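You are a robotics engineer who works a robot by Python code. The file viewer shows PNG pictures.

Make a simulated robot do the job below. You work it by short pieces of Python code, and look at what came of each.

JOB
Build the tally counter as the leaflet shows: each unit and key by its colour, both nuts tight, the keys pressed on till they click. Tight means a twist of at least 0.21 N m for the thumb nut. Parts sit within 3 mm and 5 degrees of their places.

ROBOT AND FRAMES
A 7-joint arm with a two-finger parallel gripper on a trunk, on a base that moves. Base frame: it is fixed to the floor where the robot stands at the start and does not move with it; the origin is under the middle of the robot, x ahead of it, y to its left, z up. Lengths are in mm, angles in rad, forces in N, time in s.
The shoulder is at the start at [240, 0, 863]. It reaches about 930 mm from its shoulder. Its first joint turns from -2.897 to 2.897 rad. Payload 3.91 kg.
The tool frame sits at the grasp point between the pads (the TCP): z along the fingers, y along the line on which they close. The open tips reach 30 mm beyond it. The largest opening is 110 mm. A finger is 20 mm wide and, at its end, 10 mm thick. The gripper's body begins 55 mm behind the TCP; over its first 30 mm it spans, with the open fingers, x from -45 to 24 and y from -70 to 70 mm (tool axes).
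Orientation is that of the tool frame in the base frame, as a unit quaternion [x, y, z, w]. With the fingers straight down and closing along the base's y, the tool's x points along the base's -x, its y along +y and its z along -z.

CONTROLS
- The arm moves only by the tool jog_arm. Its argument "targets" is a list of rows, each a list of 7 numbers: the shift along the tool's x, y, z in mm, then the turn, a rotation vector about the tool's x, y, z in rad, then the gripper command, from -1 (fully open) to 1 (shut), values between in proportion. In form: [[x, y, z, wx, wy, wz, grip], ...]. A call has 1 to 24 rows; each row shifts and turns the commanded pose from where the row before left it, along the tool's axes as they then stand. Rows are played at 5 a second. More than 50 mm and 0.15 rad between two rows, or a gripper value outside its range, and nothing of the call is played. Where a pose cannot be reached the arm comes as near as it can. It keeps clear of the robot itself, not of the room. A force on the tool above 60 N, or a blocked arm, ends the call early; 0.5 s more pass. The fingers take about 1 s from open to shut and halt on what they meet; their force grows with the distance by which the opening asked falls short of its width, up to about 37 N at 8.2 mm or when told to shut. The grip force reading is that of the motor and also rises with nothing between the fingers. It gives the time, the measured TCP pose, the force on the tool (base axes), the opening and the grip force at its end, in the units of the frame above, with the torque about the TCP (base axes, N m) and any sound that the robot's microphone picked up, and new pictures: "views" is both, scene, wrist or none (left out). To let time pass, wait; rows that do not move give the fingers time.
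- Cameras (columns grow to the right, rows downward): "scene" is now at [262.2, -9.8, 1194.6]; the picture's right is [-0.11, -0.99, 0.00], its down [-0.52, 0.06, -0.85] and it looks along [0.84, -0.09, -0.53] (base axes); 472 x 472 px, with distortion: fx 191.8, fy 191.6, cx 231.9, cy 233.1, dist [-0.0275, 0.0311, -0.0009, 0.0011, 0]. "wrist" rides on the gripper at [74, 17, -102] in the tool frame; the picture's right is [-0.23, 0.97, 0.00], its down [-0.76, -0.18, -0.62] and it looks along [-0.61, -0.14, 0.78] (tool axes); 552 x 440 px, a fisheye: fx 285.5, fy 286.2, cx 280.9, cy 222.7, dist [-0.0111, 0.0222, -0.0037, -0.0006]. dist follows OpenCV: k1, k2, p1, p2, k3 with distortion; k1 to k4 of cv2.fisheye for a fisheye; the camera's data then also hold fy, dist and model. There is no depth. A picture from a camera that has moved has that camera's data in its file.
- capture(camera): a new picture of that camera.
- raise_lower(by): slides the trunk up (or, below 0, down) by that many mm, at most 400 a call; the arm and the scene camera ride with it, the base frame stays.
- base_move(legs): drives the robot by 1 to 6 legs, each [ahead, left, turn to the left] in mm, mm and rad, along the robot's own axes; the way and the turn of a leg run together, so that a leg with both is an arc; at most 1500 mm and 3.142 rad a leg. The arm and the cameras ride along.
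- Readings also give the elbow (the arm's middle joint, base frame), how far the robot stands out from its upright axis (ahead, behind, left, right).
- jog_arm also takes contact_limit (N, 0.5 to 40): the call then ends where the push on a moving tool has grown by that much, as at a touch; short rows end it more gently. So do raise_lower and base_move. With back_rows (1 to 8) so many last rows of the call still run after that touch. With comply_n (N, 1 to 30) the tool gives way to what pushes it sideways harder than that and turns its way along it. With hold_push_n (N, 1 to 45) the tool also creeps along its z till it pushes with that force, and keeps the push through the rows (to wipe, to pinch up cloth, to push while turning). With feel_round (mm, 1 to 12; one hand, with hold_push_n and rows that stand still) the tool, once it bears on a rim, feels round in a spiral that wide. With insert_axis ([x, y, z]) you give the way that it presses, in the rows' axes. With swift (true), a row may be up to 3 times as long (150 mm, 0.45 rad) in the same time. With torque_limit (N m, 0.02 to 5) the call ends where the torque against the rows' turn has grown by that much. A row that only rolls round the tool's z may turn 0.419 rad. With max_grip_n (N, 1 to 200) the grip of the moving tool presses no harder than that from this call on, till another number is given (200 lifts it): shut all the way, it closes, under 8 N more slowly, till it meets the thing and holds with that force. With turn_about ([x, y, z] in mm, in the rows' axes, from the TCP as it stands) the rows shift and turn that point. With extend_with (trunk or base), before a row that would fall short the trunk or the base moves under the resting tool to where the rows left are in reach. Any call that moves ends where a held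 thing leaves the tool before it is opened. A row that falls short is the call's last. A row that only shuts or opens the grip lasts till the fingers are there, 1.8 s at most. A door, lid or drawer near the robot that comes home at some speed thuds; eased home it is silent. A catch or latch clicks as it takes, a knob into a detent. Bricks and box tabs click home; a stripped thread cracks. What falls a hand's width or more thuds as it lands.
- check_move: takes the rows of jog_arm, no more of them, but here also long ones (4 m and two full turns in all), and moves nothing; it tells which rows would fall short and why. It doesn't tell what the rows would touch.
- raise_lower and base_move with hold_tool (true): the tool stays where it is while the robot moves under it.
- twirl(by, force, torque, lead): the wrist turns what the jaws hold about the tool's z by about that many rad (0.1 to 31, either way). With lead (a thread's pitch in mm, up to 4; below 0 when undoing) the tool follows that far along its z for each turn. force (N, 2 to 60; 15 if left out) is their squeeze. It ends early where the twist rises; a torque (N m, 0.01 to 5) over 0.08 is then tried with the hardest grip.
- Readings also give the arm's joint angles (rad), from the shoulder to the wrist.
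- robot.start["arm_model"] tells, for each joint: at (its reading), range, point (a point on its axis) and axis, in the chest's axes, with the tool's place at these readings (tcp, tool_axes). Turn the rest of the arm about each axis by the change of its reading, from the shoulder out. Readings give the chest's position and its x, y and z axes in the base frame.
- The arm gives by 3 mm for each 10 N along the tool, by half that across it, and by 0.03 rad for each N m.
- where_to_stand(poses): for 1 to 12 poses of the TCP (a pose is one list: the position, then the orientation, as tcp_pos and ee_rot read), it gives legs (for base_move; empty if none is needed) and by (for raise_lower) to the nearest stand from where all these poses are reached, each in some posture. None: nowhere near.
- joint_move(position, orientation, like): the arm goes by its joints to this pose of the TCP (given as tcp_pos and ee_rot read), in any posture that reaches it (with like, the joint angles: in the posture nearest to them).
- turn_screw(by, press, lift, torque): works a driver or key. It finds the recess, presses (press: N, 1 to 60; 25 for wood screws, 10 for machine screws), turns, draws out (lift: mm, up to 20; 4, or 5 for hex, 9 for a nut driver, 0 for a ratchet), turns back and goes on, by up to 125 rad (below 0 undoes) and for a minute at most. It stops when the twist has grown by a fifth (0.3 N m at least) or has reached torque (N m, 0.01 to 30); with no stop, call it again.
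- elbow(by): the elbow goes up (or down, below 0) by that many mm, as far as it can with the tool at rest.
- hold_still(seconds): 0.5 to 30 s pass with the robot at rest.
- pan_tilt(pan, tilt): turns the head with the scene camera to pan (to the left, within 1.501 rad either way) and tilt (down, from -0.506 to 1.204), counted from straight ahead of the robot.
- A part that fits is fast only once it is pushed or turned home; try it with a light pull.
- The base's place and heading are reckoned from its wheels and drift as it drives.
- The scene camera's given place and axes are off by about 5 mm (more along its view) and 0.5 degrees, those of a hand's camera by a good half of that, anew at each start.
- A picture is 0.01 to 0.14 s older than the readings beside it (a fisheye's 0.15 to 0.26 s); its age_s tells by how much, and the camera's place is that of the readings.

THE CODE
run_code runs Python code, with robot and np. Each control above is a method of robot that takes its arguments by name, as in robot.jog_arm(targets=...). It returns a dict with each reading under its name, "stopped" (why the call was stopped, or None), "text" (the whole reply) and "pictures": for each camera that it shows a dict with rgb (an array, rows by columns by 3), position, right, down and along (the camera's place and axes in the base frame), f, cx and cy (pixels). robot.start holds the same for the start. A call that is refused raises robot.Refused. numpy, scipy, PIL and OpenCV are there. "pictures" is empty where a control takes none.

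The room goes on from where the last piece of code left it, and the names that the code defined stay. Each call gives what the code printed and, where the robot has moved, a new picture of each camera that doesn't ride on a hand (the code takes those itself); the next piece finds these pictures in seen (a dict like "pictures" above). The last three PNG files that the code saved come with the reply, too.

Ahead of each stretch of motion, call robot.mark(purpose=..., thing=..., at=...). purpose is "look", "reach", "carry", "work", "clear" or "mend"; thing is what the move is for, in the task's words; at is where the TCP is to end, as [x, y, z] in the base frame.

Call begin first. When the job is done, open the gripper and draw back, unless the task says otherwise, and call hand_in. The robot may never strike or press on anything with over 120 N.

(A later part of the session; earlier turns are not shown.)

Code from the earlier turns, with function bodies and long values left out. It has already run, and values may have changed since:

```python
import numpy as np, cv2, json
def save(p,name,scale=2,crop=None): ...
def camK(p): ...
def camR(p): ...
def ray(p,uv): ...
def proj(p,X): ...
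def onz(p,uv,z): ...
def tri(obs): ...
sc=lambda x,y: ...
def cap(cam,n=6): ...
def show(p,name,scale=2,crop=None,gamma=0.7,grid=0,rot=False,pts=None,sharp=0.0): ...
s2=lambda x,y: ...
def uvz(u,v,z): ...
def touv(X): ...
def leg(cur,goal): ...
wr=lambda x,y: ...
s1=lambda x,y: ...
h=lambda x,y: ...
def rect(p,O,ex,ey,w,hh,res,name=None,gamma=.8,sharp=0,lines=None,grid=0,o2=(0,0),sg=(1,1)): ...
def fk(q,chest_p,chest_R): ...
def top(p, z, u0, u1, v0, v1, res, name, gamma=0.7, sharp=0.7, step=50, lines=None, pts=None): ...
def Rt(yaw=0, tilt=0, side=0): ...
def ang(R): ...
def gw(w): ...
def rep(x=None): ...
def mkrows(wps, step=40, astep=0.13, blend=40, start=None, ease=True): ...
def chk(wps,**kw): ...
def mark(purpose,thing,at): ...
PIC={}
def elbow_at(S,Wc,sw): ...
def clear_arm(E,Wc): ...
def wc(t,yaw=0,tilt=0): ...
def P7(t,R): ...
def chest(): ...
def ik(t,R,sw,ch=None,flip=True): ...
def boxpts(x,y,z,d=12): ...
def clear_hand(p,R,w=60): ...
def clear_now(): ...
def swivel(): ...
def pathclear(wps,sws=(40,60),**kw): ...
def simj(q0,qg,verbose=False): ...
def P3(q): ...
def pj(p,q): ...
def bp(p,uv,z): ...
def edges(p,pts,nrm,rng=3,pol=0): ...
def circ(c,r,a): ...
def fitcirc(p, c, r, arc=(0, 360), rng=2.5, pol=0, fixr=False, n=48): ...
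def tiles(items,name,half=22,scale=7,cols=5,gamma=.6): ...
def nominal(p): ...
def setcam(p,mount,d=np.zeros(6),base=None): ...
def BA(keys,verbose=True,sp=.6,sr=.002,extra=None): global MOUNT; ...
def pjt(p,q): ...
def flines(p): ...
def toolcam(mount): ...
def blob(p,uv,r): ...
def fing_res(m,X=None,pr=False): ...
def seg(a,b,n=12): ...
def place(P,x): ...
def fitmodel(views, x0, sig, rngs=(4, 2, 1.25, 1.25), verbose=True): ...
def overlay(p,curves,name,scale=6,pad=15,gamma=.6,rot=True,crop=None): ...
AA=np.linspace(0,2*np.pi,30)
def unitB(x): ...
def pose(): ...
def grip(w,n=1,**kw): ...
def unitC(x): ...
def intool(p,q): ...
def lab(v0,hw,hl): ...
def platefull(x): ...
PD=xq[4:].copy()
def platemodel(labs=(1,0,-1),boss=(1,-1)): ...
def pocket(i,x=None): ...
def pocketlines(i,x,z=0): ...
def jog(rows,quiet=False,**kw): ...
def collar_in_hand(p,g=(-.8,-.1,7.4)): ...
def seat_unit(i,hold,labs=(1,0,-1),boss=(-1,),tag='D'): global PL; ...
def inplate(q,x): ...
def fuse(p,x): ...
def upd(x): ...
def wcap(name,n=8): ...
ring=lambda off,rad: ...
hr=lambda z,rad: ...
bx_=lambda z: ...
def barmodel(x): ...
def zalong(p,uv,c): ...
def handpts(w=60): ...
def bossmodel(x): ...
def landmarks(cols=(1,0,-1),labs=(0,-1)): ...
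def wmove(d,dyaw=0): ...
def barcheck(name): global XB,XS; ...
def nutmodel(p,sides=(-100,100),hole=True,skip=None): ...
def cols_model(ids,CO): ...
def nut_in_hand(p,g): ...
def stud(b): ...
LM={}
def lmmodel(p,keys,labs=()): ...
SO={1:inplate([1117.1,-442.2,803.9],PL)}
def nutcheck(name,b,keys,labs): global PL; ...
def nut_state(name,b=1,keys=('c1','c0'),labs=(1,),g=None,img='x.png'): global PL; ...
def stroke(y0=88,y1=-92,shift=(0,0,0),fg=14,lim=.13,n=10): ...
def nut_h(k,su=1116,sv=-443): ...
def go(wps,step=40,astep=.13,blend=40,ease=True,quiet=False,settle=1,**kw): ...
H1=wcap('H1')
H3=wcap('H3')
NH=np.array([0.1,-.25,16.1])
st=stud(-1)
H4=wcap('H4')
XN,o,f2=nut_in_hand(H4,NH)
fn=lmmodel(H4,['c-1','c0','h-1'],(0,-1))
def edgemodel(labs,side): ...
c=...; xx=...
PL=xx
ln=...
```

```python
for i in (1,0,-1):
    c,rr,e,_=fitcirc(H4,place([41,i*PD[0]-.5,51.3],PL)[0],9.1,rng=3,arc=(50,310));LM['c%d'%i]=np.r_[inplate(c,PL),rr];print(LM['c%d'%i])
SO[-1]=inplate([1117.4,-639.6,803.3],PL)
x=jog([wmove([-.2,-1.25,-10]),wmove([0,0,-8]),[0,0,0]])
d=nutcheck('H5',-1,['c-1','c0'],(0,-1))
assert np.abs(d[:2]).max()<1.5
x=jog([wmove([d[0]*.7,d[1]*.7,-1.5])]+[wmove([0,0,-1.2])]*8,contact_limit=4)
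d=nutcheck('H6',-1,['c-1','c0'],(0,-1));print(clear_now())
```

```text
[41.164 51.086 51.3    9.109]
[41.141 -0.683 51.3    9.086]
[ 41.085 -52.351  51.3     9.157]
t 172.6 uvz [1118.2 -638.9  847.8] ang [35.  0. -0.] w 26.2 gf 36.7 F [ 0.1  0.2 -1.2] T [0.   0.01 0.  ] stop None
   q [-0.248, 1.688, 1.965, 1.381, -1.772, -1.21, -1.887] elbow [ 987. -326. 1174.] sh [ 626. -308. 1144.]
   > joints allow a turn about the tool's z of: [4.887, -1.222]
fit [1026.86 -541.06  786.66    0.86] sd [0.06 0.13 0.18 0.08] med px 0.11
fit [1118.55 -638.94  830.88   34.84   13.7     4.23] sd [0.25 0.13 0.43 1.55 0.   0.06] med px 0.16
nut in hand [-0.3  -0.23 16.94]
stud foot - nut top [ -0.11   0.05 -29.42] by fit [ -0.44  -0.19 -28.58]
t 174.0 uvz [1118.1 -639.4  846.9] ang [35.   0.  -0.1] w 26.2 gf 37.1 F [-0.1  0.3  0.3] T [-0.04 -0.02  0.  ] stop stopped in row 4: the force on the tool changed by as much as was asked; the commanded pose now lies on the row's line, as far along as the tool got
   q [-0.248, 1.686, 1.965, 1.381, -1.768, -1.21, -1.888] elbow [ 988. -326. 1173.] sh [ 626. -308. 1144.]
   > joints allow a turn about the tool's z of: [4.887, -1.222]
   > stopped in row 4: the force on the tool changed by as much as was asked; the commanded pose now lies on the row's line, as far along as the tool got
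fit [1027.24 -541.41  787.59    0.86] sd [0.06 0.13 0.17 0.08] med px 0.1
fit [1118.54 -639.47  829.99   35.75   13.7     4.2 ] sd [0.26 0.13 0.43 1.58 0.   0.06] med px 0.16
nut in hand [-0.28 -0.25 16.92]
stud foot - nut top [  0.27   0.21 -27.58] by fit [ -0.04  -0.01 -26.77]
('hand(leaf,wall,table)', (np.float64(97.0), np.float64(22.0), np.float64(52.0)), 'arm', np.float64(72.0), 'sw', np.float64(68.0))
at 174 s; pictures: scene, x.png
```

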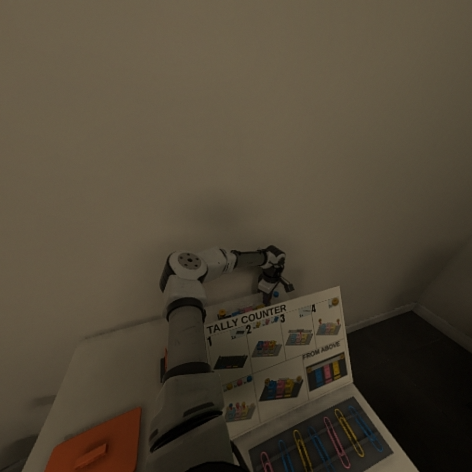

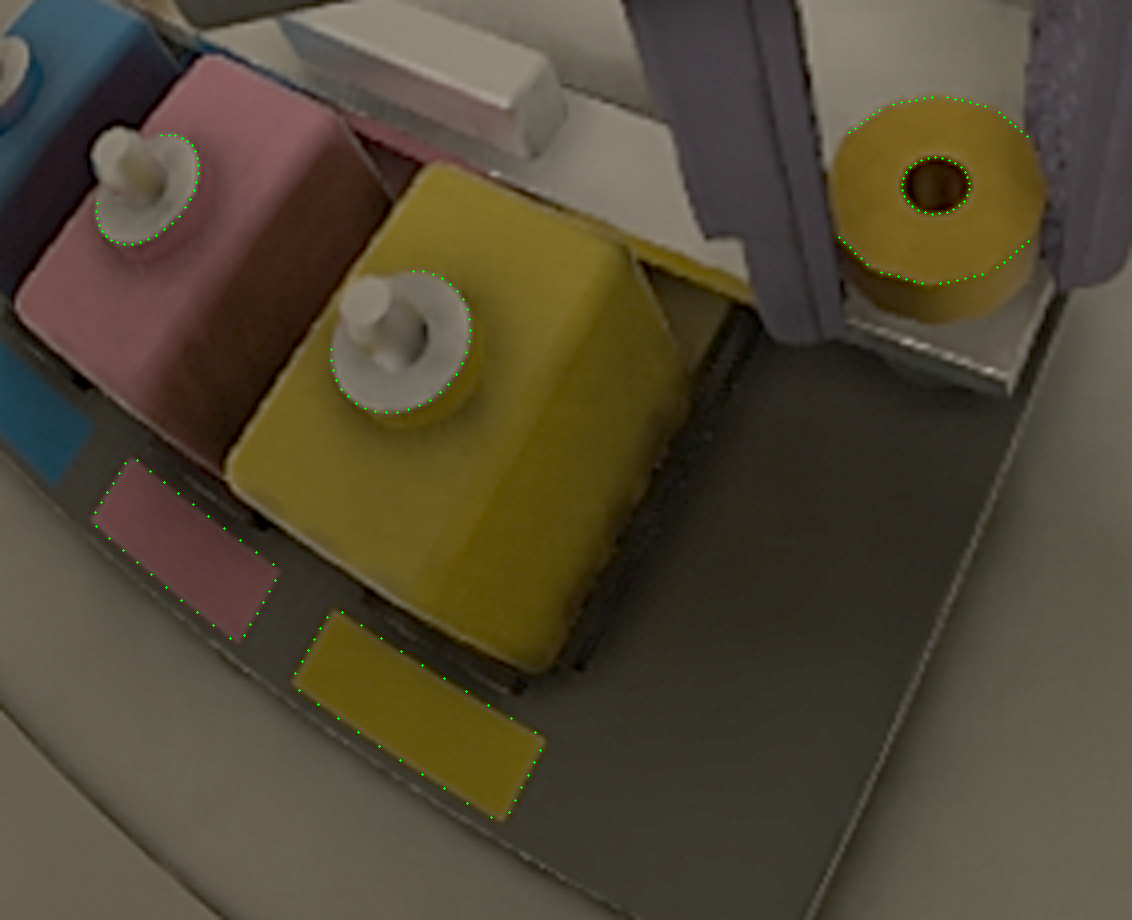

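```python
mark('work','right thumb nut',(1118,-639.4,836))
x=jog([[0,0,0]]*2+[[0,0,0,0,0,np.radians(127)/8]]*8,hold_push_n=5);print(clear_now())
o=nut_state('H7',keys=());show(PIC['H7'],'w0.png',2,gamma=.7,rot=True,sharp=.5)
```

```text
t 176.4 uvz [1118.7 -639.4  840.3] ang [-92.1   0.1   0.4] w 26.2 gf 37.1 F [ 2.8 -1.8  3.7] T [0.05 0.07 0.05] stop None
   q [-0.288, 1.548, 1.805, 1.379, -1.588, -1.333, 0.312] elbow [ 985. -313. 1128.] sh [ 626. -308. 1144.]
   > joints allow a turn about the tool's z of: [2.618, -3.316]
('hand(leaf,wall,table)', (np.float64(124.0), np.float64(33.0), np.float64(45.0)), 'arm', np.float64(41.0), 'sw', np.float64(80.0))
nut [1118.4 -640.1  823.    -1. ] in tool [-0.64 -0.31 17.37]
at 176 s; pictures: scene, x.png, w0.png
```

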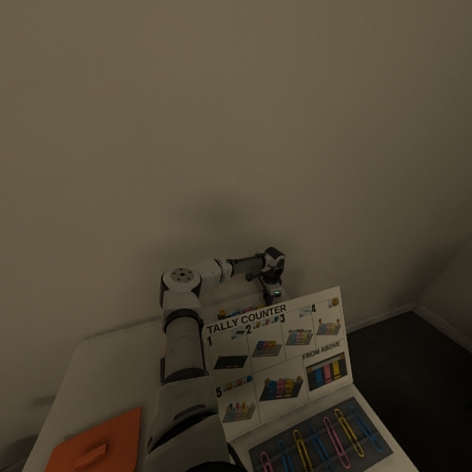

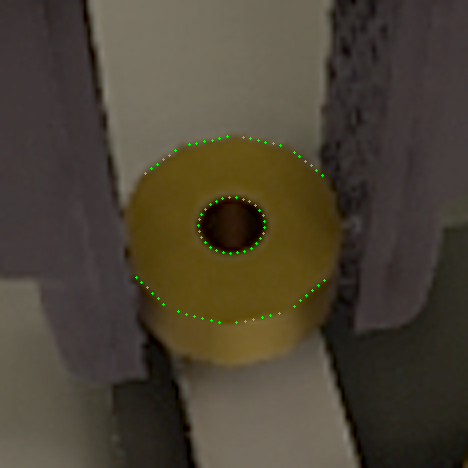

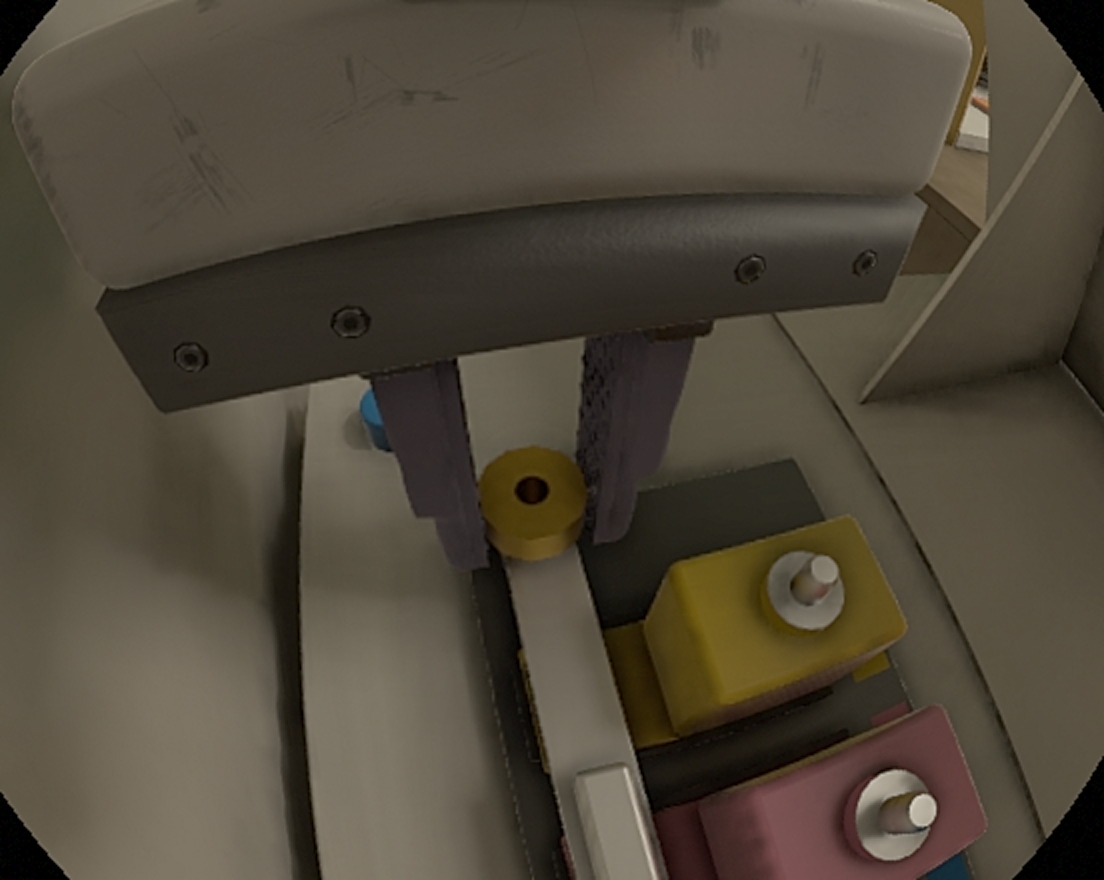

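```python
a=np.radians(150);x=jog([[0,0,0,0,0,0,gw(36)]]+[[0,0,-.15,0,0,-a/7,gw(36)]]*7);print(clear_now())
o=nut_state('H8',keys=(),g=(0,-.3,17.3));assert np.abs(o[:2]).max()<3.5
x=jog([[o[0]-.1,o[1]+.3,o[2]-17.3,0,0,0,gw(36)],[0,0,0,0,0,0,1.]],max_grip_n=14,quiet=True)
b=np.radians(165);x=jog([[0,0,.55,0,0,.12,1.]]+[[0,0,0,0,0,(b-.12)/9,1.]]*9,torque_limit=.15);print(clear_now())
for i in range(2):
    if x['stopped'] or clear_now()[3]<35 or abs(x['wrist_torque'][2])>.12 or np.linalg.norm(x['wrist_force'])>4: break
    x=stroke(73,-107)
o=nut_state('H9',keys=(),g=(0,-.3,17.3))
```

```text
t 178.9 uvz [1117.7 -639.1  839.2] ang [58.3  0.3  0.2] w 36.3 gf 0.0 F [ 0.2 -0.3 -0.6] T [ 0.01 -0.    0.02] stop None
   q [-0.279, 1.55, 1.822, 1.365, -1.6, -1.326, -2.306] elbow [ 988. -315. 1131.] sh [ 625. -309. 1148.]
   > joints allow a turn about the tool's z of: [5.236, -0.698]
('hand(leaf,wall,table)', (np.float64(118.0), np.float64(19.0), np.float64(44.0)), 'arm', np.float64(45.0), 'sw', np.float64(80.0))
nut [1118.8 -639.   823.4   -1.4] in tool [-0.64 -0.93 15.8 ]
t 183.2 uvz [1117.7 -640.4  840.3] ang [-106.8   -0.     0.1] w 26.7 gf 11.4 F [-0.8 -2.   0.5] T [-0.   -0.02 -0.05] stop None
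   q [-0.286, 1.531, 1.794, 1.37, -1.574, -1.344, 0.574] elbow [ 986. -313. 1126.] sh [ 625. -309. 1148.]
   > joints allow a turn about the tool's z of: [2.269, -3.491]
('hand(leaf,wall,table)', (np.float64(124.0), np.float64(24.0), np.float64(45.0)), 'arm', np.float64(40.0), 'sw', np.float64(81.0))
t 190.2 grip 26.7 [ 0.1 -0.5  0.1] -> [1118.2 -640.5  839.4] [-107.2   -0.     0.3] w 26.7 10.9 F [-1.2 -2.8 -0.2] T [ 0.02  0.02 -0.03] elbow 1128 clear 43.0 None []
t 197.0 grip 26.7 [-0.3 -1.  -0.2] -> [1118.1 -640.5  839.3] [-107.     0.2    0.1] w 26.7 11.0 F [-1.3 -3.   1.3] T [ 0.01 -0.01  0.03] elbow 1125 clear 38.0 None []
nut [1117.8 -640.4  822.2   12.5] in tool [ 0.1  -0.33 17.1 ]
at 197 s; pictures: scene, x.png
```

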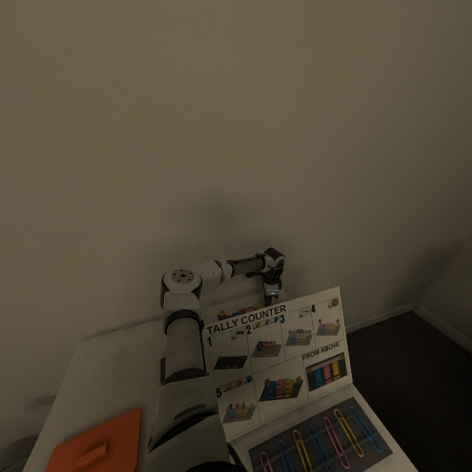

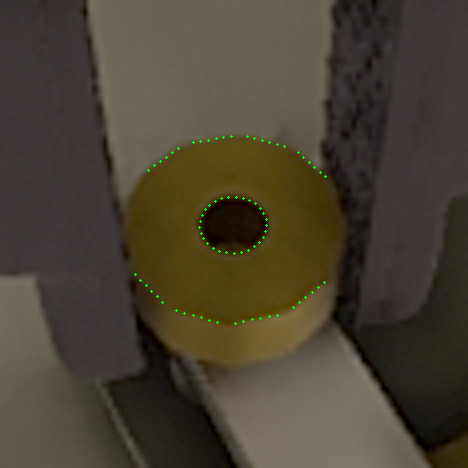

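```python
for i in range(6):
    x=stroke(73,-107,shift=(-.5,0,0) if i==0 else (0,0,0))
    if x['stopped'] or clear_now()[3]<30 or abs(x['wrist_torque'][2])>.12 or np.linalg.norm(x['wrist_force'])>4.5: break
o=nut_state('H10',keys=(),g=(0,-.3,17.3));rep()
```

```text
t 204.0 grip 26.7 [ 0.3 -0.9  0.1] -> [1117.9 -639.7  838.1] [-106.8   -0.1    0.1] w 26.7 11.1 F [ 1.  -0.4  0.1] T [ 0.04 -0.03  0.03] elbow 1123 clear 38.0 None []
t 211.5 grip 26.7 [ 0.8  0.2 -0.1] -> [1118.8 -639.9  837.7] [-107.1    0.1    0.1] w 26.7 11.2 F [0.3 0.  0.9] T [-0.02  0.02  0.  ] elbow 1124 clear 39.0 None []
t 218.1 grip 26.7 [0.7 0.1 1.7] -> [1118.4 -639.5  837.8] [-106.9   -0.2    0.1] w 26.7 10.9 F [-0.2  0.7  0.2] T [-0.04  0.07  0.01] elbow 1123 clear 37.0 None []
t 224.8 grip 26.7 [-1.1 -0.2 -0.2] -> [1117.9 -638.7  836.5] [-107.1   -0.3    0.1] w 26.7 10.8 F [-0.1  2.7 -0.3] T [ 0.05 -0.02  0.04] elbow 1122 clear 38.0 None []
t 231.6 grip 26.7 [-1.3 -0.1 -0.2] -> [1117.8 -638.9  835.6] [-82.7  -0.   -0.1] w 26.8 11.5 F [-1.1  1.   0.4] T [-0.03  0.06 -0.02] elbow 1121 clear 37.0 stopped in row 11: the torque grew by the amount asked; the commanded pose is now the measured one []
nut [1117.6 -639.9  817.9   12.3] in tool [-0.92 -0.3  17.68]
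t 231.6 uvz [1117.8 -638.9  835.6] ang [-82.7  -0.   -0.1] w 26.8 gf 11.5 F [-1.1  1.   0.4] T [-0.03  0.06 -0.02] stop stopped in row 11: the torque grew by the amount asked; the commanded pose is now the measured one
   q [-0.288, 1.52, 1.787, 1.367, -1.566, -1.351, 0.157] elbow [ 988. -313. 1121.] sh [ 625. -308. 1146.]
   > joints allow a turn about the tool's z of: [2.793, -3.142]
   > stopped in row 11: the torque grew by the amount asked; the commanded pose is now the measured one
at 232 s; pictures: scene, x.png
```

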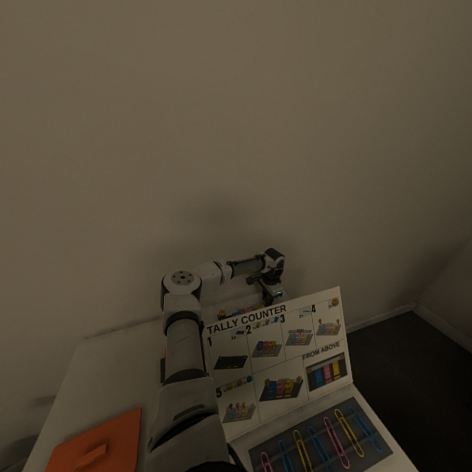

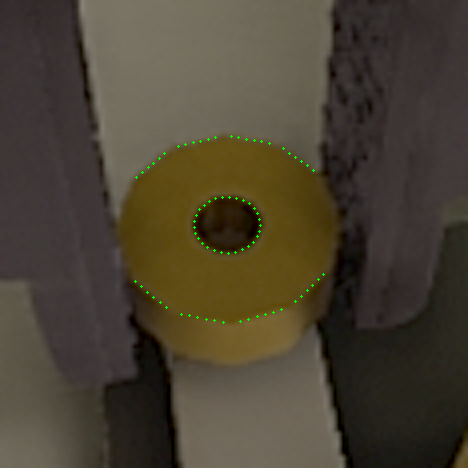

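```python
x=jog([[0,0,0,0,0,0,1.]]*2,max_grip_n=200)
for i in range(8):
    if x['wrist_torque'][2]>.34: break
    x=jog([[0,0,0,0,0,.01,1.],[0,0,0,0,0,0,1.]])
o=nut_state('H11',keys=(),g=(0,-.3,17.3))
```

```text
t 232.3 uvz [1117.7 -638.9  835.6] ang [-82.7  -0.   -0.1] w 26.6 gf 35.4 F [-1.5 -0.7  0.2] T [-0.04 -0.01 -0.03] stop None
   q [-0.288, 1.52, 1.787, 1.367, -1.566, -1.351, 0.157] elbow [ 988. -313. 1121.] sh [ 625. -308. 1146.]
   > mean force: [-0.92, -0.25, 0.63]
   > joints allow a turn about the tool's z of: [2.793, -3.142]
t 232.8 uvz [1118.1 -639.2  836.2] ang [-83.1  -0.1   0. ] w 26.5 gf 35.1 F [-0.   0.4 -0.4] T [-0.05  0.    0.12] stop None
   q [-0.288, 1.52, 1.787, 1.367, -1.564, -1.351, 0.162] elbow [ 988. -312. 1120.] sh [ 625. -308. 1146.]
   > joints allow a turn about the tool's z of: [2.793, -3.142]
t 233.3 uvz [1118.4 -638.7  836.4] ang [-83.7  -0.1  -0.1] w 26.5 gf 35.2 F [ 0.2 -0.9  0.1] T [ 0.03 -0.01  0.16] stop None
   q [-0.29, 1.52, 1.785, 1.367, -1.564, -1.353, 0.175] elbow [ 988. -312. 1120.] sh [ 625. -308. 1146.]
   > joints allow a turn about the tool's z of: [2.793, -3.142]
t 233.9 uvz [1118.3 -638.5  836.5] ang [-84.1  -0.1   0. ] w 26.5 gf 35.1 F [-0.8  0.5  0.4] T [ 0.01 -0.01  0.13] stop None
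   q [-0.29, 1.52, 1.785, 1.367, -1.564, -1.353, 0.182] elbow [ 988. -312. 1120.] sh [ 625. -308. 1146.]
   > joints allow a turn about the tool's z of: [2.793, -3.142]
t 234.4 uvz [1117.9 -638.6  835.5] ang [-85.   -0.1  -0.1] w 26.5 gf 35.2 F [ 0.1 -0.   0.6] T [ 0.04 -0.19  0.14] stop None
   q [-0.29, 1.518, 1.785, 1.367, -1.564, -1.353, 0.197] elbow [ 988. -312. 1120.] sh [ 625. -308. 1146.]
   > joints allow a turn about the tool's z of: [2.793, -3.142]
t 234.9 uvz [1118.4 -638.1  836.3] ang [-85.3  -0.1  -0. ] w 26.5 gf 35.3 F [ 0.5 -1.1 -0.4] T [-0.1   0.16  0.2 ] stop None
   q [-0.29, 1.518, 1.784, 1.367, -1.562, -1.353, 0.202] elbow [ 988. -312. 1120.] sh [ 625. -308. 1146.]
   > joints allow a turn about the tool's z of: [2.793, -3.142]
t 235.6 uvz [1119.4 -638.6  836. ] ang [-86.   -0.2  -0. ] w 26.5 gf 34.7 F [-0.6  1.9  0. ] T [-0.12  0.09  0.19] stop None
   q [-0.288, 1.538, 1.796, 1.37, -1.583, -1.346, 0.213] elbow [ 987. -312. 1122.] sh [ 626. -308. 1142.]
   > joints allow a turn about the tool's z of: [2.793, -3.142]
t 236.0 uvz [1118.7 -638.7  836.7] ang [-86.3  -0.1  -0. ] w 26.5 gf 35.4 F [-0.3  0.1  0.2] T [0.03 0.12 0.22] stop None
   q [-0.288, 1.538, 1.796, 1.37, -1.583, -1.346, 0.218] elbow [ 984. -313. 1122.] sh [ 626. -308. 1142.]
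   > joints allow a turn about the tool's z of: [2.618, -3.491]
t 236.5 uvz [1118.8 -638.6  836.4] ang [-86.9  -0.1   0. ] w 26.5 gf 35.0 F [0.7 0.  0.1] T [-0.06  0.23  0.2 ] stop None
   q [-0.288, 1.538, 1.796, 1.37, -1.581, -1.346, 0.23] elbow [ 989. -311. 1122.] sh [ 626. -308. 1142.]
   > joints allow a turn about the tool's z of: [2.618, -3.316]
nut [1118.5 -639.9  818.6    6.2] in tool [-1.3  -0.33 17.79]
at 237 s; pictures: scene, x.png
```

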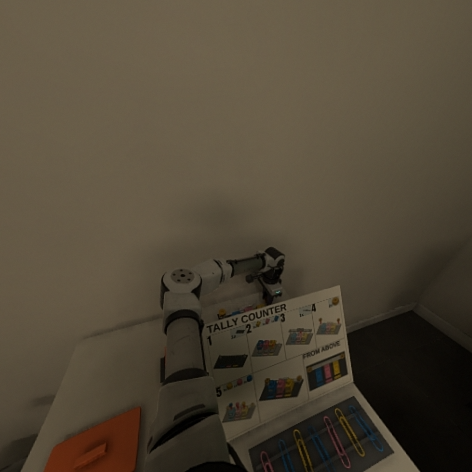

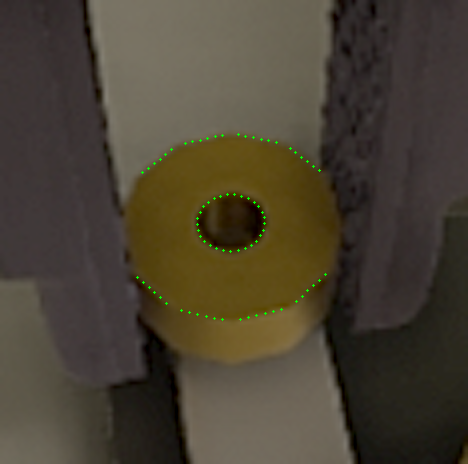

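```python
x=jog([[0,0,0,0,0,.025,1.]]*4+[[0,0,0,0,0,0,1.]]*2)
o=nut_state('H12',keys=(),g=(0,-.3,17.3))
show(PIC['G15'],'g.png',7,(215,120,345,240),gamma=.5,rot=True,sharp=.6)
```

```text
t 237.8 uvz [1118.2 -638.7  836.2] ang [-92.5  -0.1  -0. ] w 26.6 gf 34.9 F [-1.  -0.9 -0.2] T [-0.08 -0.22  0.22] stop None
   q [-0.288, 1.532, 1.791, 1.37, -1.578, -1.349, 0.326] elbow [ 985. -312. 1122.] sh [ 626. -308. 1142.]
   > mean force: [0.18, -0.14, 0.24]
   > joints allow a turn about the tool's z of: [2.618, -3.316]
nut [1117.8 -639.9  818.5    1.1] in tool [-1.28 -0.33 17.71]
at 238 s; pictures: scene, x.png, g.png
```

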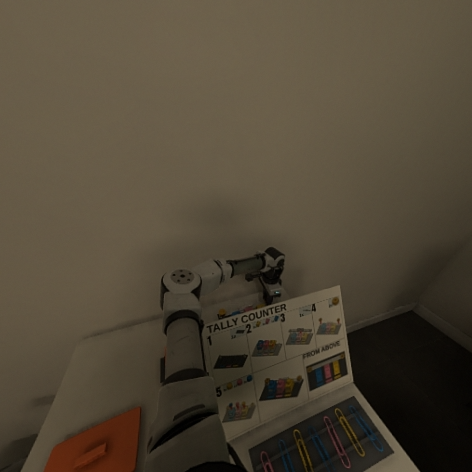

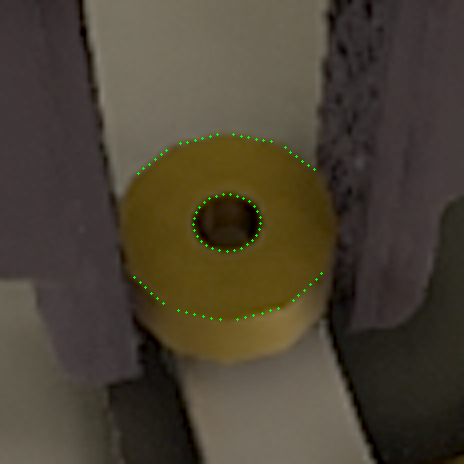

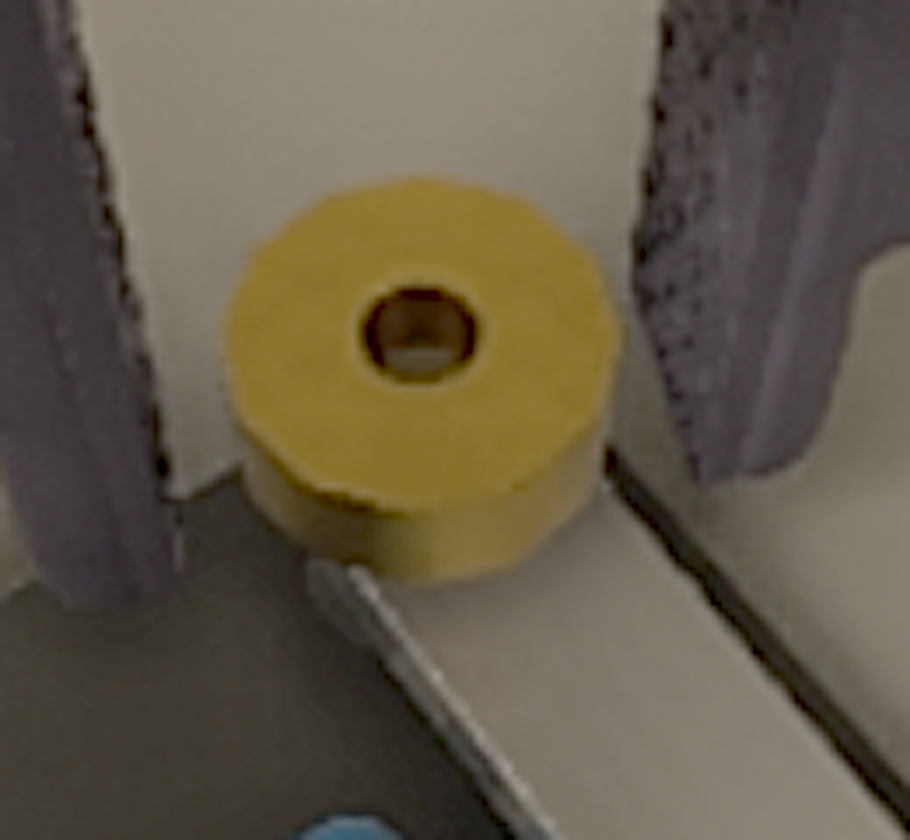

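```python
a=np.radians(93);x=jog([[0,0,0,0,0,0,gw(36)],[-1,0,-2.5,0,0,-.1,gw(36)]]+[[0,0,0,0,0,-(a-.1)/4,gw(36)]]*4+[[0,0,0,0,0,0,1.]])
o=nut_state('H13',keys=(),g=(0,-.3,20))
x=jog([[0,0,.01,0,0,.05,1.]]*20,torque_limit=.32);print(clear_now())
o=nut_state('H14',keys=(),g=(0,-.3,20))
```

```text
t 240.6 uvz [1119.  -639.1  838.4] ang [ 0.1 -0.   0.2] w 26.5 gf 37.5 F [-0.3  2.1  0.8] T [-0.12 -0.05  0.05] stop None
   q [-0.283, 1.548, 1.808, 1.367, -1.595, -1.337, -1.29] elbow [ 989. -314. 1128.] sh [ 626. -309. 1143.]
   > joints allow a turn about the tool's z of: [4.189, -1.745]
nut [1119.2 -639.4  818.9    1.6] in tool [-0.24 -0.28 19.52]
t 241.5 uvz [1119.3 -639.3  838.5] ang [-2.4  0.1  0.4] w 26.5 gf 37.0 F [0.4 0.7 0.1] T [-0.11  0.01 -0.23] stop stopped in row 3: the torque grew by the amount asked; the commanded pose is now the measured one
   q [-0.283, 1.543, 1.801, 1.367, -1.587, -1.346, -1.246] elbow [ 987. -314. 1128.] sh [ 626. -309. 1143.]
   > joints allow a turn about the tool's z of: [4.189, -1.745]
   > stopped in row 3: the torque grew by the amount asked; the commanded pose is now the measured one
('hand(leaf,wall,table)', (np.float64(99.0), np.float64(37.0), np.float64(43.0)), 'arm', np.float64(42.0), 'sw', np.float64(80.0))
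nut [1119.4 -639.4  819.    -2. ] in tool [-0.11 -0.27 19.49]
at 242 s; pictures: scene, x.png
```

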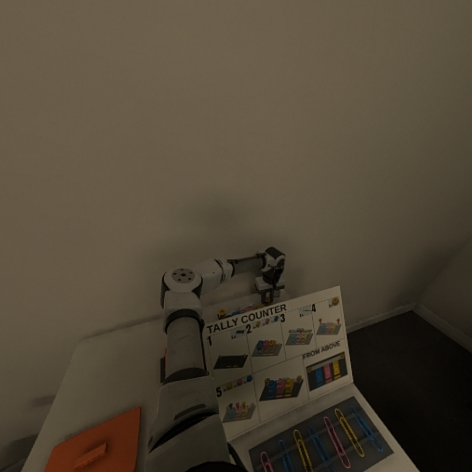

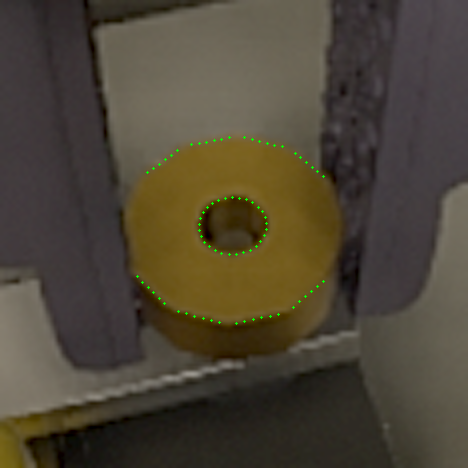

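```python
x=jog([[0,0,0,0,0,.025,1.]]*6+[[0,0,0,0,0,0,1.]]*2)
o=nut_state('H15',keys=(),g=(0,-.3,20))
p=PIC['H15'];xx=fitmodel([(p,edgemodel((0,-1),-1))],PL,[4,4,3,3],rngs=(6,4,2,1.25,1.25))
```

```text
t 243.2 uvz [1118.8 -640.   838.1] ang [-9.7  0.2  0.1] w 26.7 gf 36.6 F [1.1 0.4 0.4] T [ 0.07 -0.08  0.36] stop None
   q [-0.288, 1.536, 1.794, 1.372, -1.576, -1.346, -1.121] elbow [ 988. -310. 1124.] sh [ 626. -309. 1143.]
   > mean force: [1.45, 1.16, 0.55]
   > joints allow a turn about the tool's z of: [4.014, -1.92]
nut [1119.1 -640.3  818.5   -4.6] in tool [-0.26 -0.32 19.6 ]
fit [1026.59 -541.72  787.61    0.46] sd [1.97 0.22 3.   1.69] med px 0.0
at 243 s; pictures: scene, x.png
```

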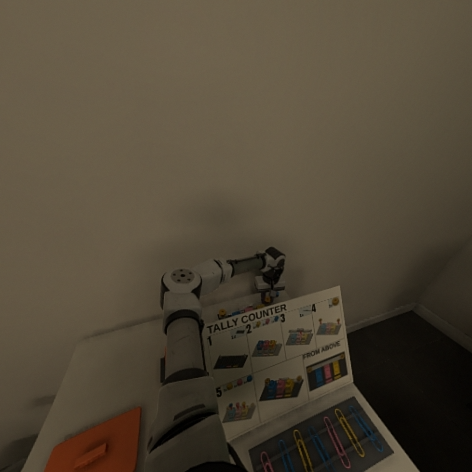

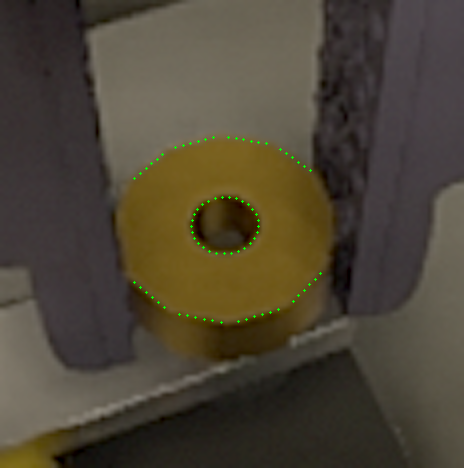

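```python
mark('clear','right thumb nut',(1119,-640,890))
x=jog([[0,0,0,0,0,0,gw(38)],[0,0,-12,0,0,0,gw(38)]],quiet=True)
mark('mend','left thumb nut',(1116.6,-443,839.5))
x=go([((1119,-639,888),Rt(-5),40),((1116.6,-443,888),Rt(39),40),((1116.6,-443,862),Rt(39),40)],blend=18)
o=nut_state('I0',keys=(),g=(0,-.3,43));assert np.abs(o[:2]).max()<6
x=jog([[o[0]*.7,(o[1]+.3)*.7,10],[o[0]*.3,(o[1]+.3)*.3,o[2]-30],[0,0,0]]);o=nut_state('I1',keys=(),g=(0,-.3,20))
```

```text
t 246.8 uvz [1117.3 -441.3  863. ] ang [38.8  0.1 -0.2] w 40.4 gf 0.0 F [ 0.3 -0.1  0.3] T [ 0.01 -0.03 -0.02] stop None
   q [-0.792, 1.641, 1.819, 1.756, -1.593, -1.312, -1.833] elbow [ 943. -139. 1161.] sh [ 625. -308. 1142.]
   > joints allow a turn about the tool's z of: [4.712, -1.396]
nut [1117.  -443.   819.2   10.1] in tool [ 1.39 -1.01 43.83]
t 247.7 uvz [1116.4 -444.1  839.2] ang [38.8  0.1 -0.1] w 40.4 gf 0.1 F [-0.4  0.8  0.4] T [-0.02 -0.03 -0.01] stop None
   q [-0.775, 1.616, 1.862, 1.738, -1.567, -1.274, -1.838] elbow [ 947. -142. 1148.] sh [ 624. -309. 1142.]
   > joints allow a turn about the tool's z of: [4.712, -1.047]
nut [1117.  -444.   819.6    8.9] in tool [-0.49 -0.22 19.52]
at 248 s; pictures: scene, x.png
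```

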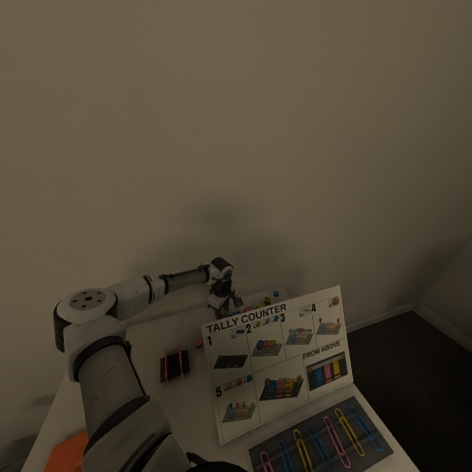

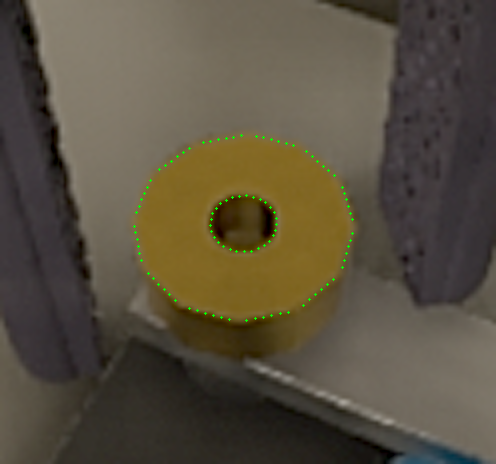

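```python
mark('work','left thumb nut',(1116.6,-443.5,839))
x=jog([[-.4,0,0,0,0,0,gw(36)],[0,0,0,0,0,0,1.]],quiet=True)
x=jog([[0,0,0,0,0,.02,1.],[0,0,0,0,0,.04,1.],[0,0,0,0,0,.1,1.]]+[[0,0,0,0,0,.2,1.]]*11,torque_limit=.15)
o=nut_state('I2',keys=(),g=(0,-.3,20))
```

```text
t 251.6 uvz [1116.9 -443.2  839.2] ang [-61.3  -0.1  -0. ] w 26.4 gf 37.2 F [-0.5 -0.9  0. ] T [ 0.04  0.   -0.15] stop stopped in row 13: the torque grew by the amount asked; the commanded pose is now the measured one
   q [-0.784, 1.571, 1.834, 1.733, -1.527, -1.312, -0.087] elbow [ 947. -138. 1139.] sh [ 625. -308. 1148.]
   > joints allow a turn about the tool's z of: [2.967, -2.967]
   > stopped in row 13: the torque grew by the amount asked; the commanded pose is now the measured one
nut [1116.6 -443.2  820.1    1.4] in tool [ 0.07 -0.26 19.15]
at 252 s; pictures: scene, x.png
```

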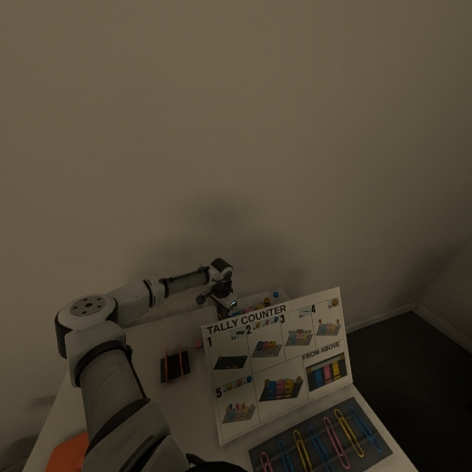

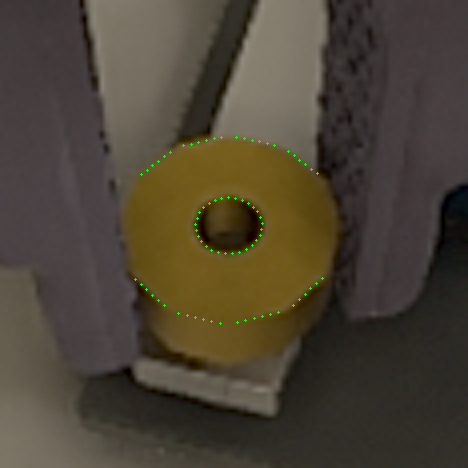

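```python
x=jog([[0,0,0,0,0,.04,1.]]*6+[[0,0,0,0,0,0,1.]]*2)
for i in range(3):
    tz=x['wrist_torque'][2]
    if tz>.32: break
    x=jog([[0,0,0,0,0,min(.14,(.37-tz)/.8)/4,1.]]*4+[[0,0,0,0,0,0,1.]]*2)
o=nut_state('I3',keys=(),g=(0,-.3,20));show(PIC['I3'],'w0.png',2,gamma=.7,rot=True,sharp=.5)
```

```text
t 253.3 uvz [1116.7 -443.4  838.9] ang [-74.1  -0.1  -0.1] w 26.5 gf 37.6 F [-0.3  0.1  0.2] T [ 0.09 -0.07  0.33] stop None
   q [-0.784, 1.564, 1.829, 1.731, -1.522, -1.318, 0.136] elbow [ 946. -141. 1137.] sh [ 625. -308. 1148.]
   > mean force: [-0.06, -0.24, 0.04]
   > joints allow a turn about the tool's z of: [2.793, -3.142]
nut [1116.4 -443.5  819.7   20.1] in tool [-0.06 -0.24 19.19]
at 253 s; pictures: scene, x.png, w0.png
```

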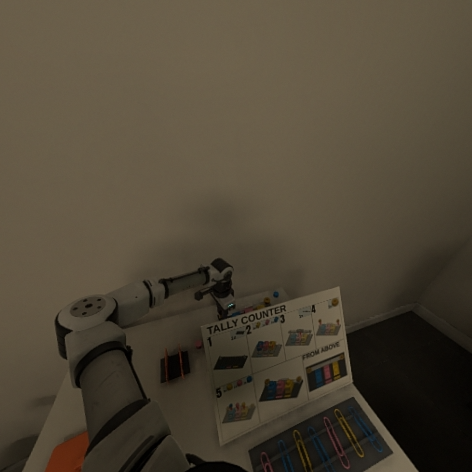

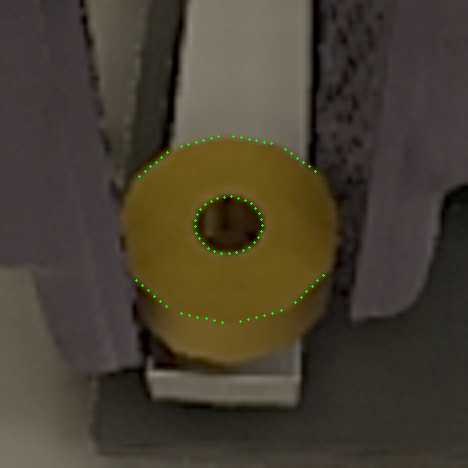

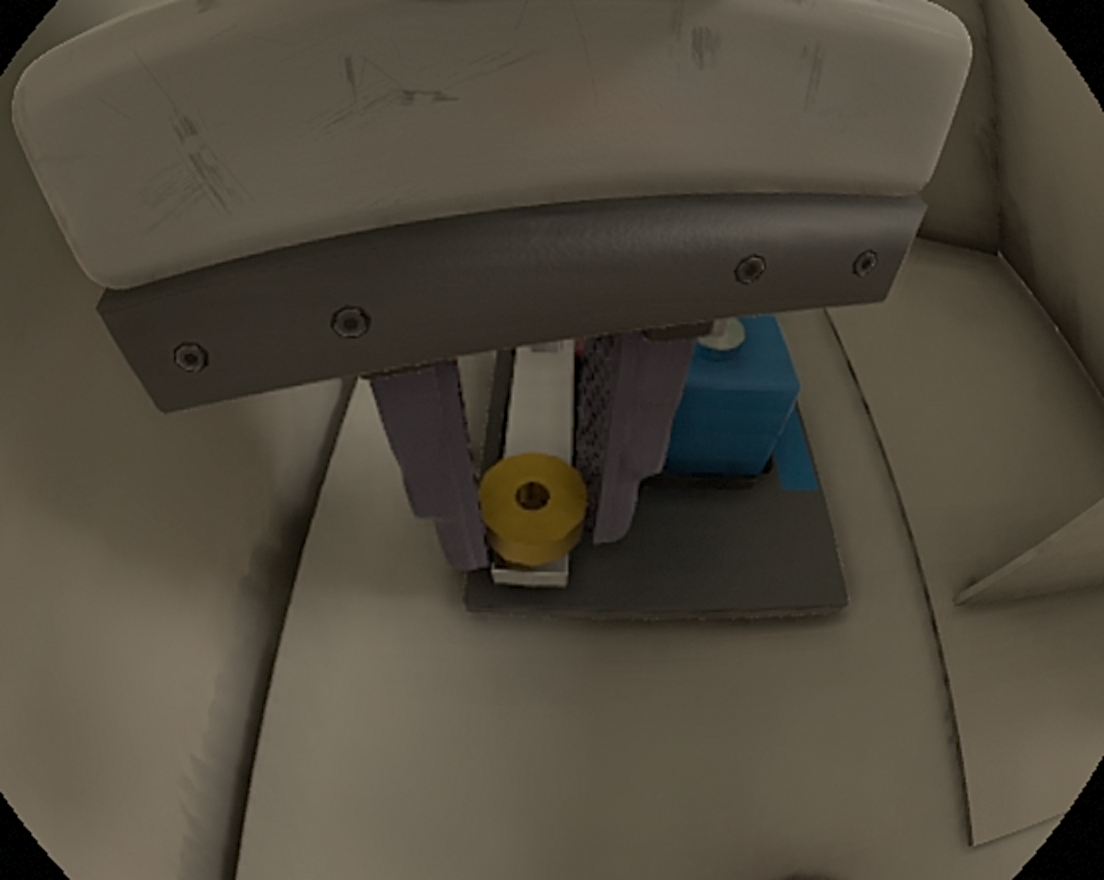

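```python
mark('clear','left thumb nut',(1117,-443,872))
x=jog([[0,0,0,0,0,0,gw(38)],[0,0,-12,0,0,0,gw(38)]],quiet=True)
mark('reach','pink key',(1039,-333,810))
wp=[((1116,-440,872),Rt(-74),38),((1039,-333,866),Rt(-74),38),((1039,-333,840),Rt(-74),38)];pathclear(wp+[((1039,-333,810),Rt(-74))],sws=(70,85),blend=15)
x=go(wp,step=32,blend=15)
def keymodel(p,full=False):
    def fn(x):
        cp_=touv(p['position'])
        if not hasattr(fn,'a'): fn.a=np.arctan2(x[1]-cp_[1],x[0]-cp_[0])
        R_,H_=x[3],x[4];C=[circ(x[:3],R_-.3,fn.a+np.radians(np.linspace(-70,70,24))),circ(x[:3]-[0,0,H_],R_-.3,fn.a+np.radians(np.linspace(115,245,24)))]
        if full:
            s_=np.arcsin(R_/np.hypot(x[1]-cp_[1],x[0]-cp_[0]))
            for sg in (1,-1):
                q=circ(x[:3],R_,np.array([fn.a+sg*(np.pi/2+s_)]))[0];C.append(seg(q-[0,0,2],q-[0,0,H_-2],10))
        return [(c,0) for c in C]
    return fn
J1=wcap('J1');fn=keymodel(J1,True);XK=fitmodel([(J1,fn)],[1039,-333,793,11.8,15.5],[4,4,.01,1,2],rngs=(7,4,2,1.25,1.25));_=overlay(J1,fn(XK),'x.png',9,pad=20);print(intool(J1,XK[:3]))
show(J1,'w0.png',2,gamma=.7,rot=True,sharp=.5)
```

```text
rows 7 hand min (leaf,wall,table) [45. 27. 15.] arm {70: 33, 85: 31} d range 424 513
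t 256.5 uvz [1038.9 -332.8  839. ] ang [-74.2  -0.1  -0.1] w 38.3 gf 0.1 F [-1.  -0.6 -0.5] T [-0.    0.04  0.01] stop None
   q [-1.143, 1.623, 1.892, 2.072, -1.461, -1.267, 0.157] elbow [ 865.  -39. 1155.] sh [ 625. -308. 1148.]
   > joints allow a turn about the tool's z of: [2.793, -3.142]
fit [1040.25 -332.54  793.     12.24   15.35] sd [0.06 0.11 0.01 0.06 0.51] med px 0.14
[-0.125  1.48  45.973]
at 257 s; pictures: scene, x.png, w0.png
```

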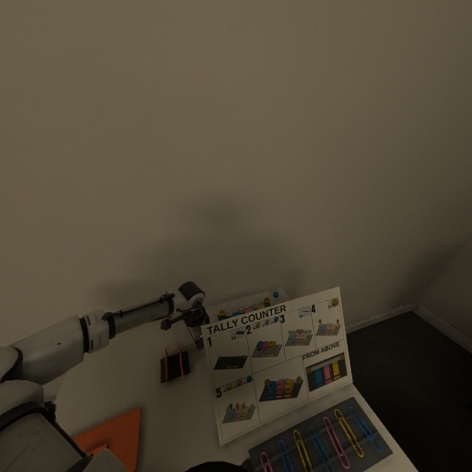

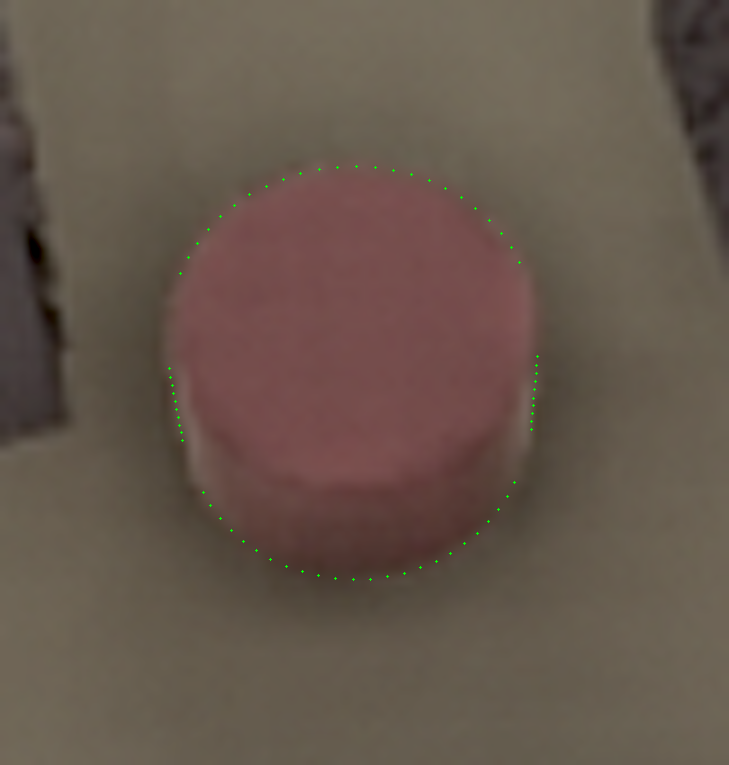

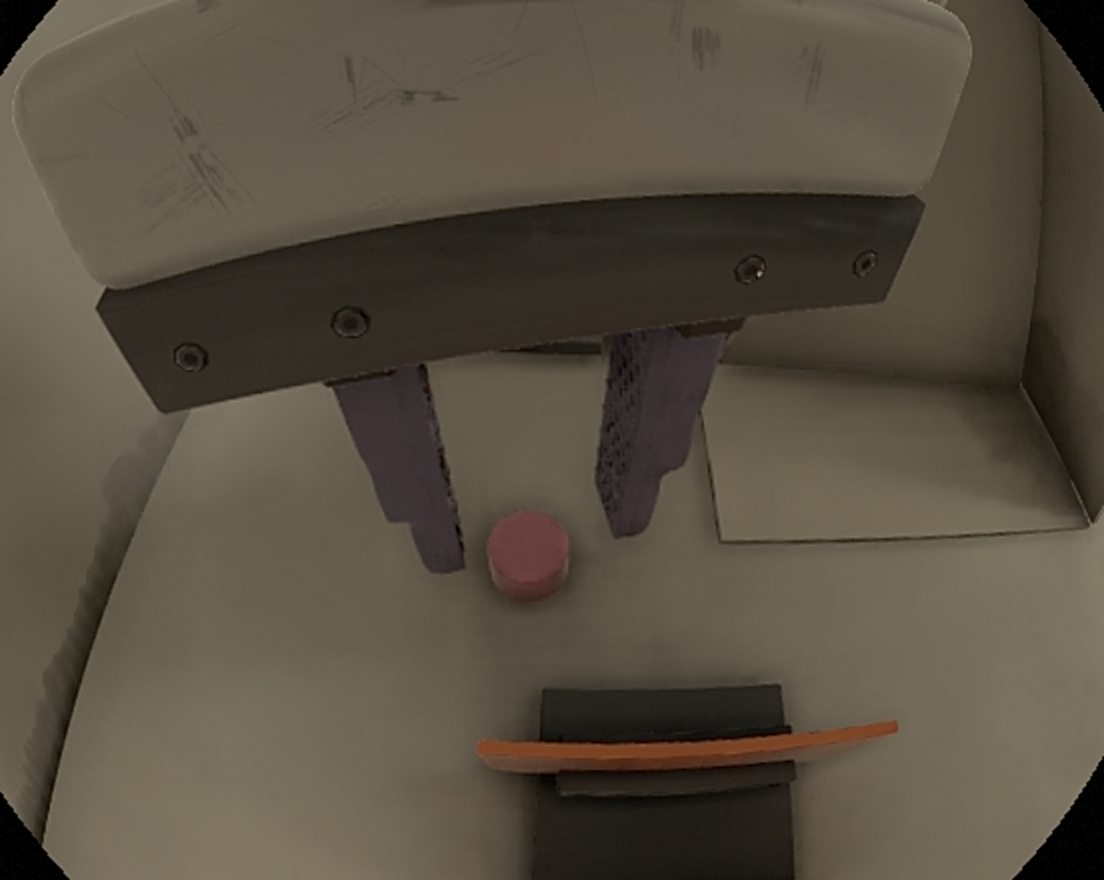

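```python
x=go([((XK[0],XK[1],812.5),Rt(-74),35)],step=16)
J2=wcap('J2');fn=keymodel(J2,True);XK=fitmodel([(J2,fn)],XK,[4,4,.01,1,2],rngs=(7,4,2,1.25,1.25));o=intool(J2,XK[:3]);print(o,clear_now())
assert np.abs(o[:2]).max()<2.5 and abs(XK[3]-12.2)<.5
x=grip(0)
J3=wcap('J3');fn=keymodel(J3);XK=fitmodel([(J3,fn)],XK,[4,4,.01,.01,2],rngs=(5,2,1.25,1.25));KH=intool(J3,XK[:3]);print(KH)
def stem(i): return place(LM['c%d'%i][:3],PL)[0]
st=stem(0);print(st)
mark('carry','pink key',(st[0],st[1],874))
wp=[((1046,-340,880),Rt(-74)),((1064,-440,905),Rt(-74)),((st[0],st[1],905),Rt(-74)),((st[0],st[1],900),Rt(-74))];pathclear(wp,sws=(70,85),blend=25)
x=go(wp,step=35,blend=25);print(clear_now())
J4=wcap('J4');show(J4,'w0.png',2,gamma=.7,rot=True,sharp=.5)
fn=keymodel(J4);XK=fitmodel([(J4,fn)],[*touv(J4['T']+J4['TR']@KH),*XK[3:]],[4,4,.01,.01,2],rngs=(3,2,1.25,1.25));print(intool(J4,XK[:3]))
c1,r1,e1,_=fitcirc(J4,stem(1),9.1,rng=5,arc=(50,310));c0,r0,e0,_=fitcirc(J4,stem(0),9.1,rng=5,arc=(95,265),fixr=True);print(c1,r1,e1,c0,e0)
_=overlay(J4,fn(XK)+[circ(c0,9.1,AA),circ(c1,r1,AA)],'x.png',6,pad=20)
```

```text
t 257.5 uvz [1039.7 -333.   813.4] ang [-74.2  -0.   -0.1] w 35.4 gf 0.0 F [ 0.9 -0.2 -0.5] T [-0.01  0.02 -0.01] stop None
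   q [-1.133, 1.581, 1.936, 2.046, -1.41, -1.244, 0.155] elbow [ 867.  -39. 1137.] sh [ 625. -308. 1148.]
   > joints allow a turn about the tool's z of: [2.793, -3.491]
fit [1040.19 -333.83  793.     12.38   15.49] sd [0.06 0.11 0.01 0.06 0.39] med px 0.17
[-0.889  0.262 20.408] ('hand(leaf,wall,table)', (np.float64(48.0), np.float64(102.0), np.float64(18.0)), 'arm', np.float64(33.0), 'sw', np.float64(79.0))
t 258.3 uvz [1039.7 -333.1  813.2] ang [-74.2  -0.   -0.1] w 22.4 gf 36.7 F [-0.  -0.5  0.4] T [ 0.01  0.04 -0.02] stop None
   q [-1.133, 1.581, 1.936, 2.046, -1.41, -1.244, 0.155] elbow [ 867.  -41. 1138.] sh [ 625. -308. 1148.]
   > mean force: [0.11, 0.11, 0.07]
   > joints allow a turn about the tool's z of: [2.793, -3.491]
fit [1039.64 -333.8   793.     12.38   14.92] sd [0.11 0.11 0.01 0.01 0.36] med px 0.35
[-0.667 -0.24  20.224]
[1068.384 -541.471  838.887]
rows 8 hand min (leaf,wall,table) [48. 73. 40.] arm {70: 36, 85: 34} d range 428 503
t 260.6 uvz [1069.3 -540.   899.4] ang [-73.7   0.3   0.3] w 22.4 gf 36.8 F [-0.9  0.4 -0.2] T [-0.02  0.    0.04] stop None
   q [-0.611, 1.648, 1.74, 1.808, -1.6, -1.384, -0.105] elbow [ 968. -195. 1167.] sh [ 625. -308. 1148.]
   > joints allow a turn about the tool's z of: [2.967, -2.967]
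('hand(leaf,wall,table)', (np.float64(76.0), np.float64(73.0), np.float64(104.0)), 'arm', np.float64(69.0), 'sw', np.float64(81.0))
fit [1069.49 -540.87  879.19   12.38   14.86] sd [0.09 0.12 0.01 0.01 0.34] med px 0.14
[-0.801 -0.193 20.224]
[1067.365 -488.858  838.887] 9.148352910582723 0.05842915040737756 [1067.863 -540.459  838.887] 0.0804547042840765
at 261 s; pictures: scene, w0.png, x.png
```

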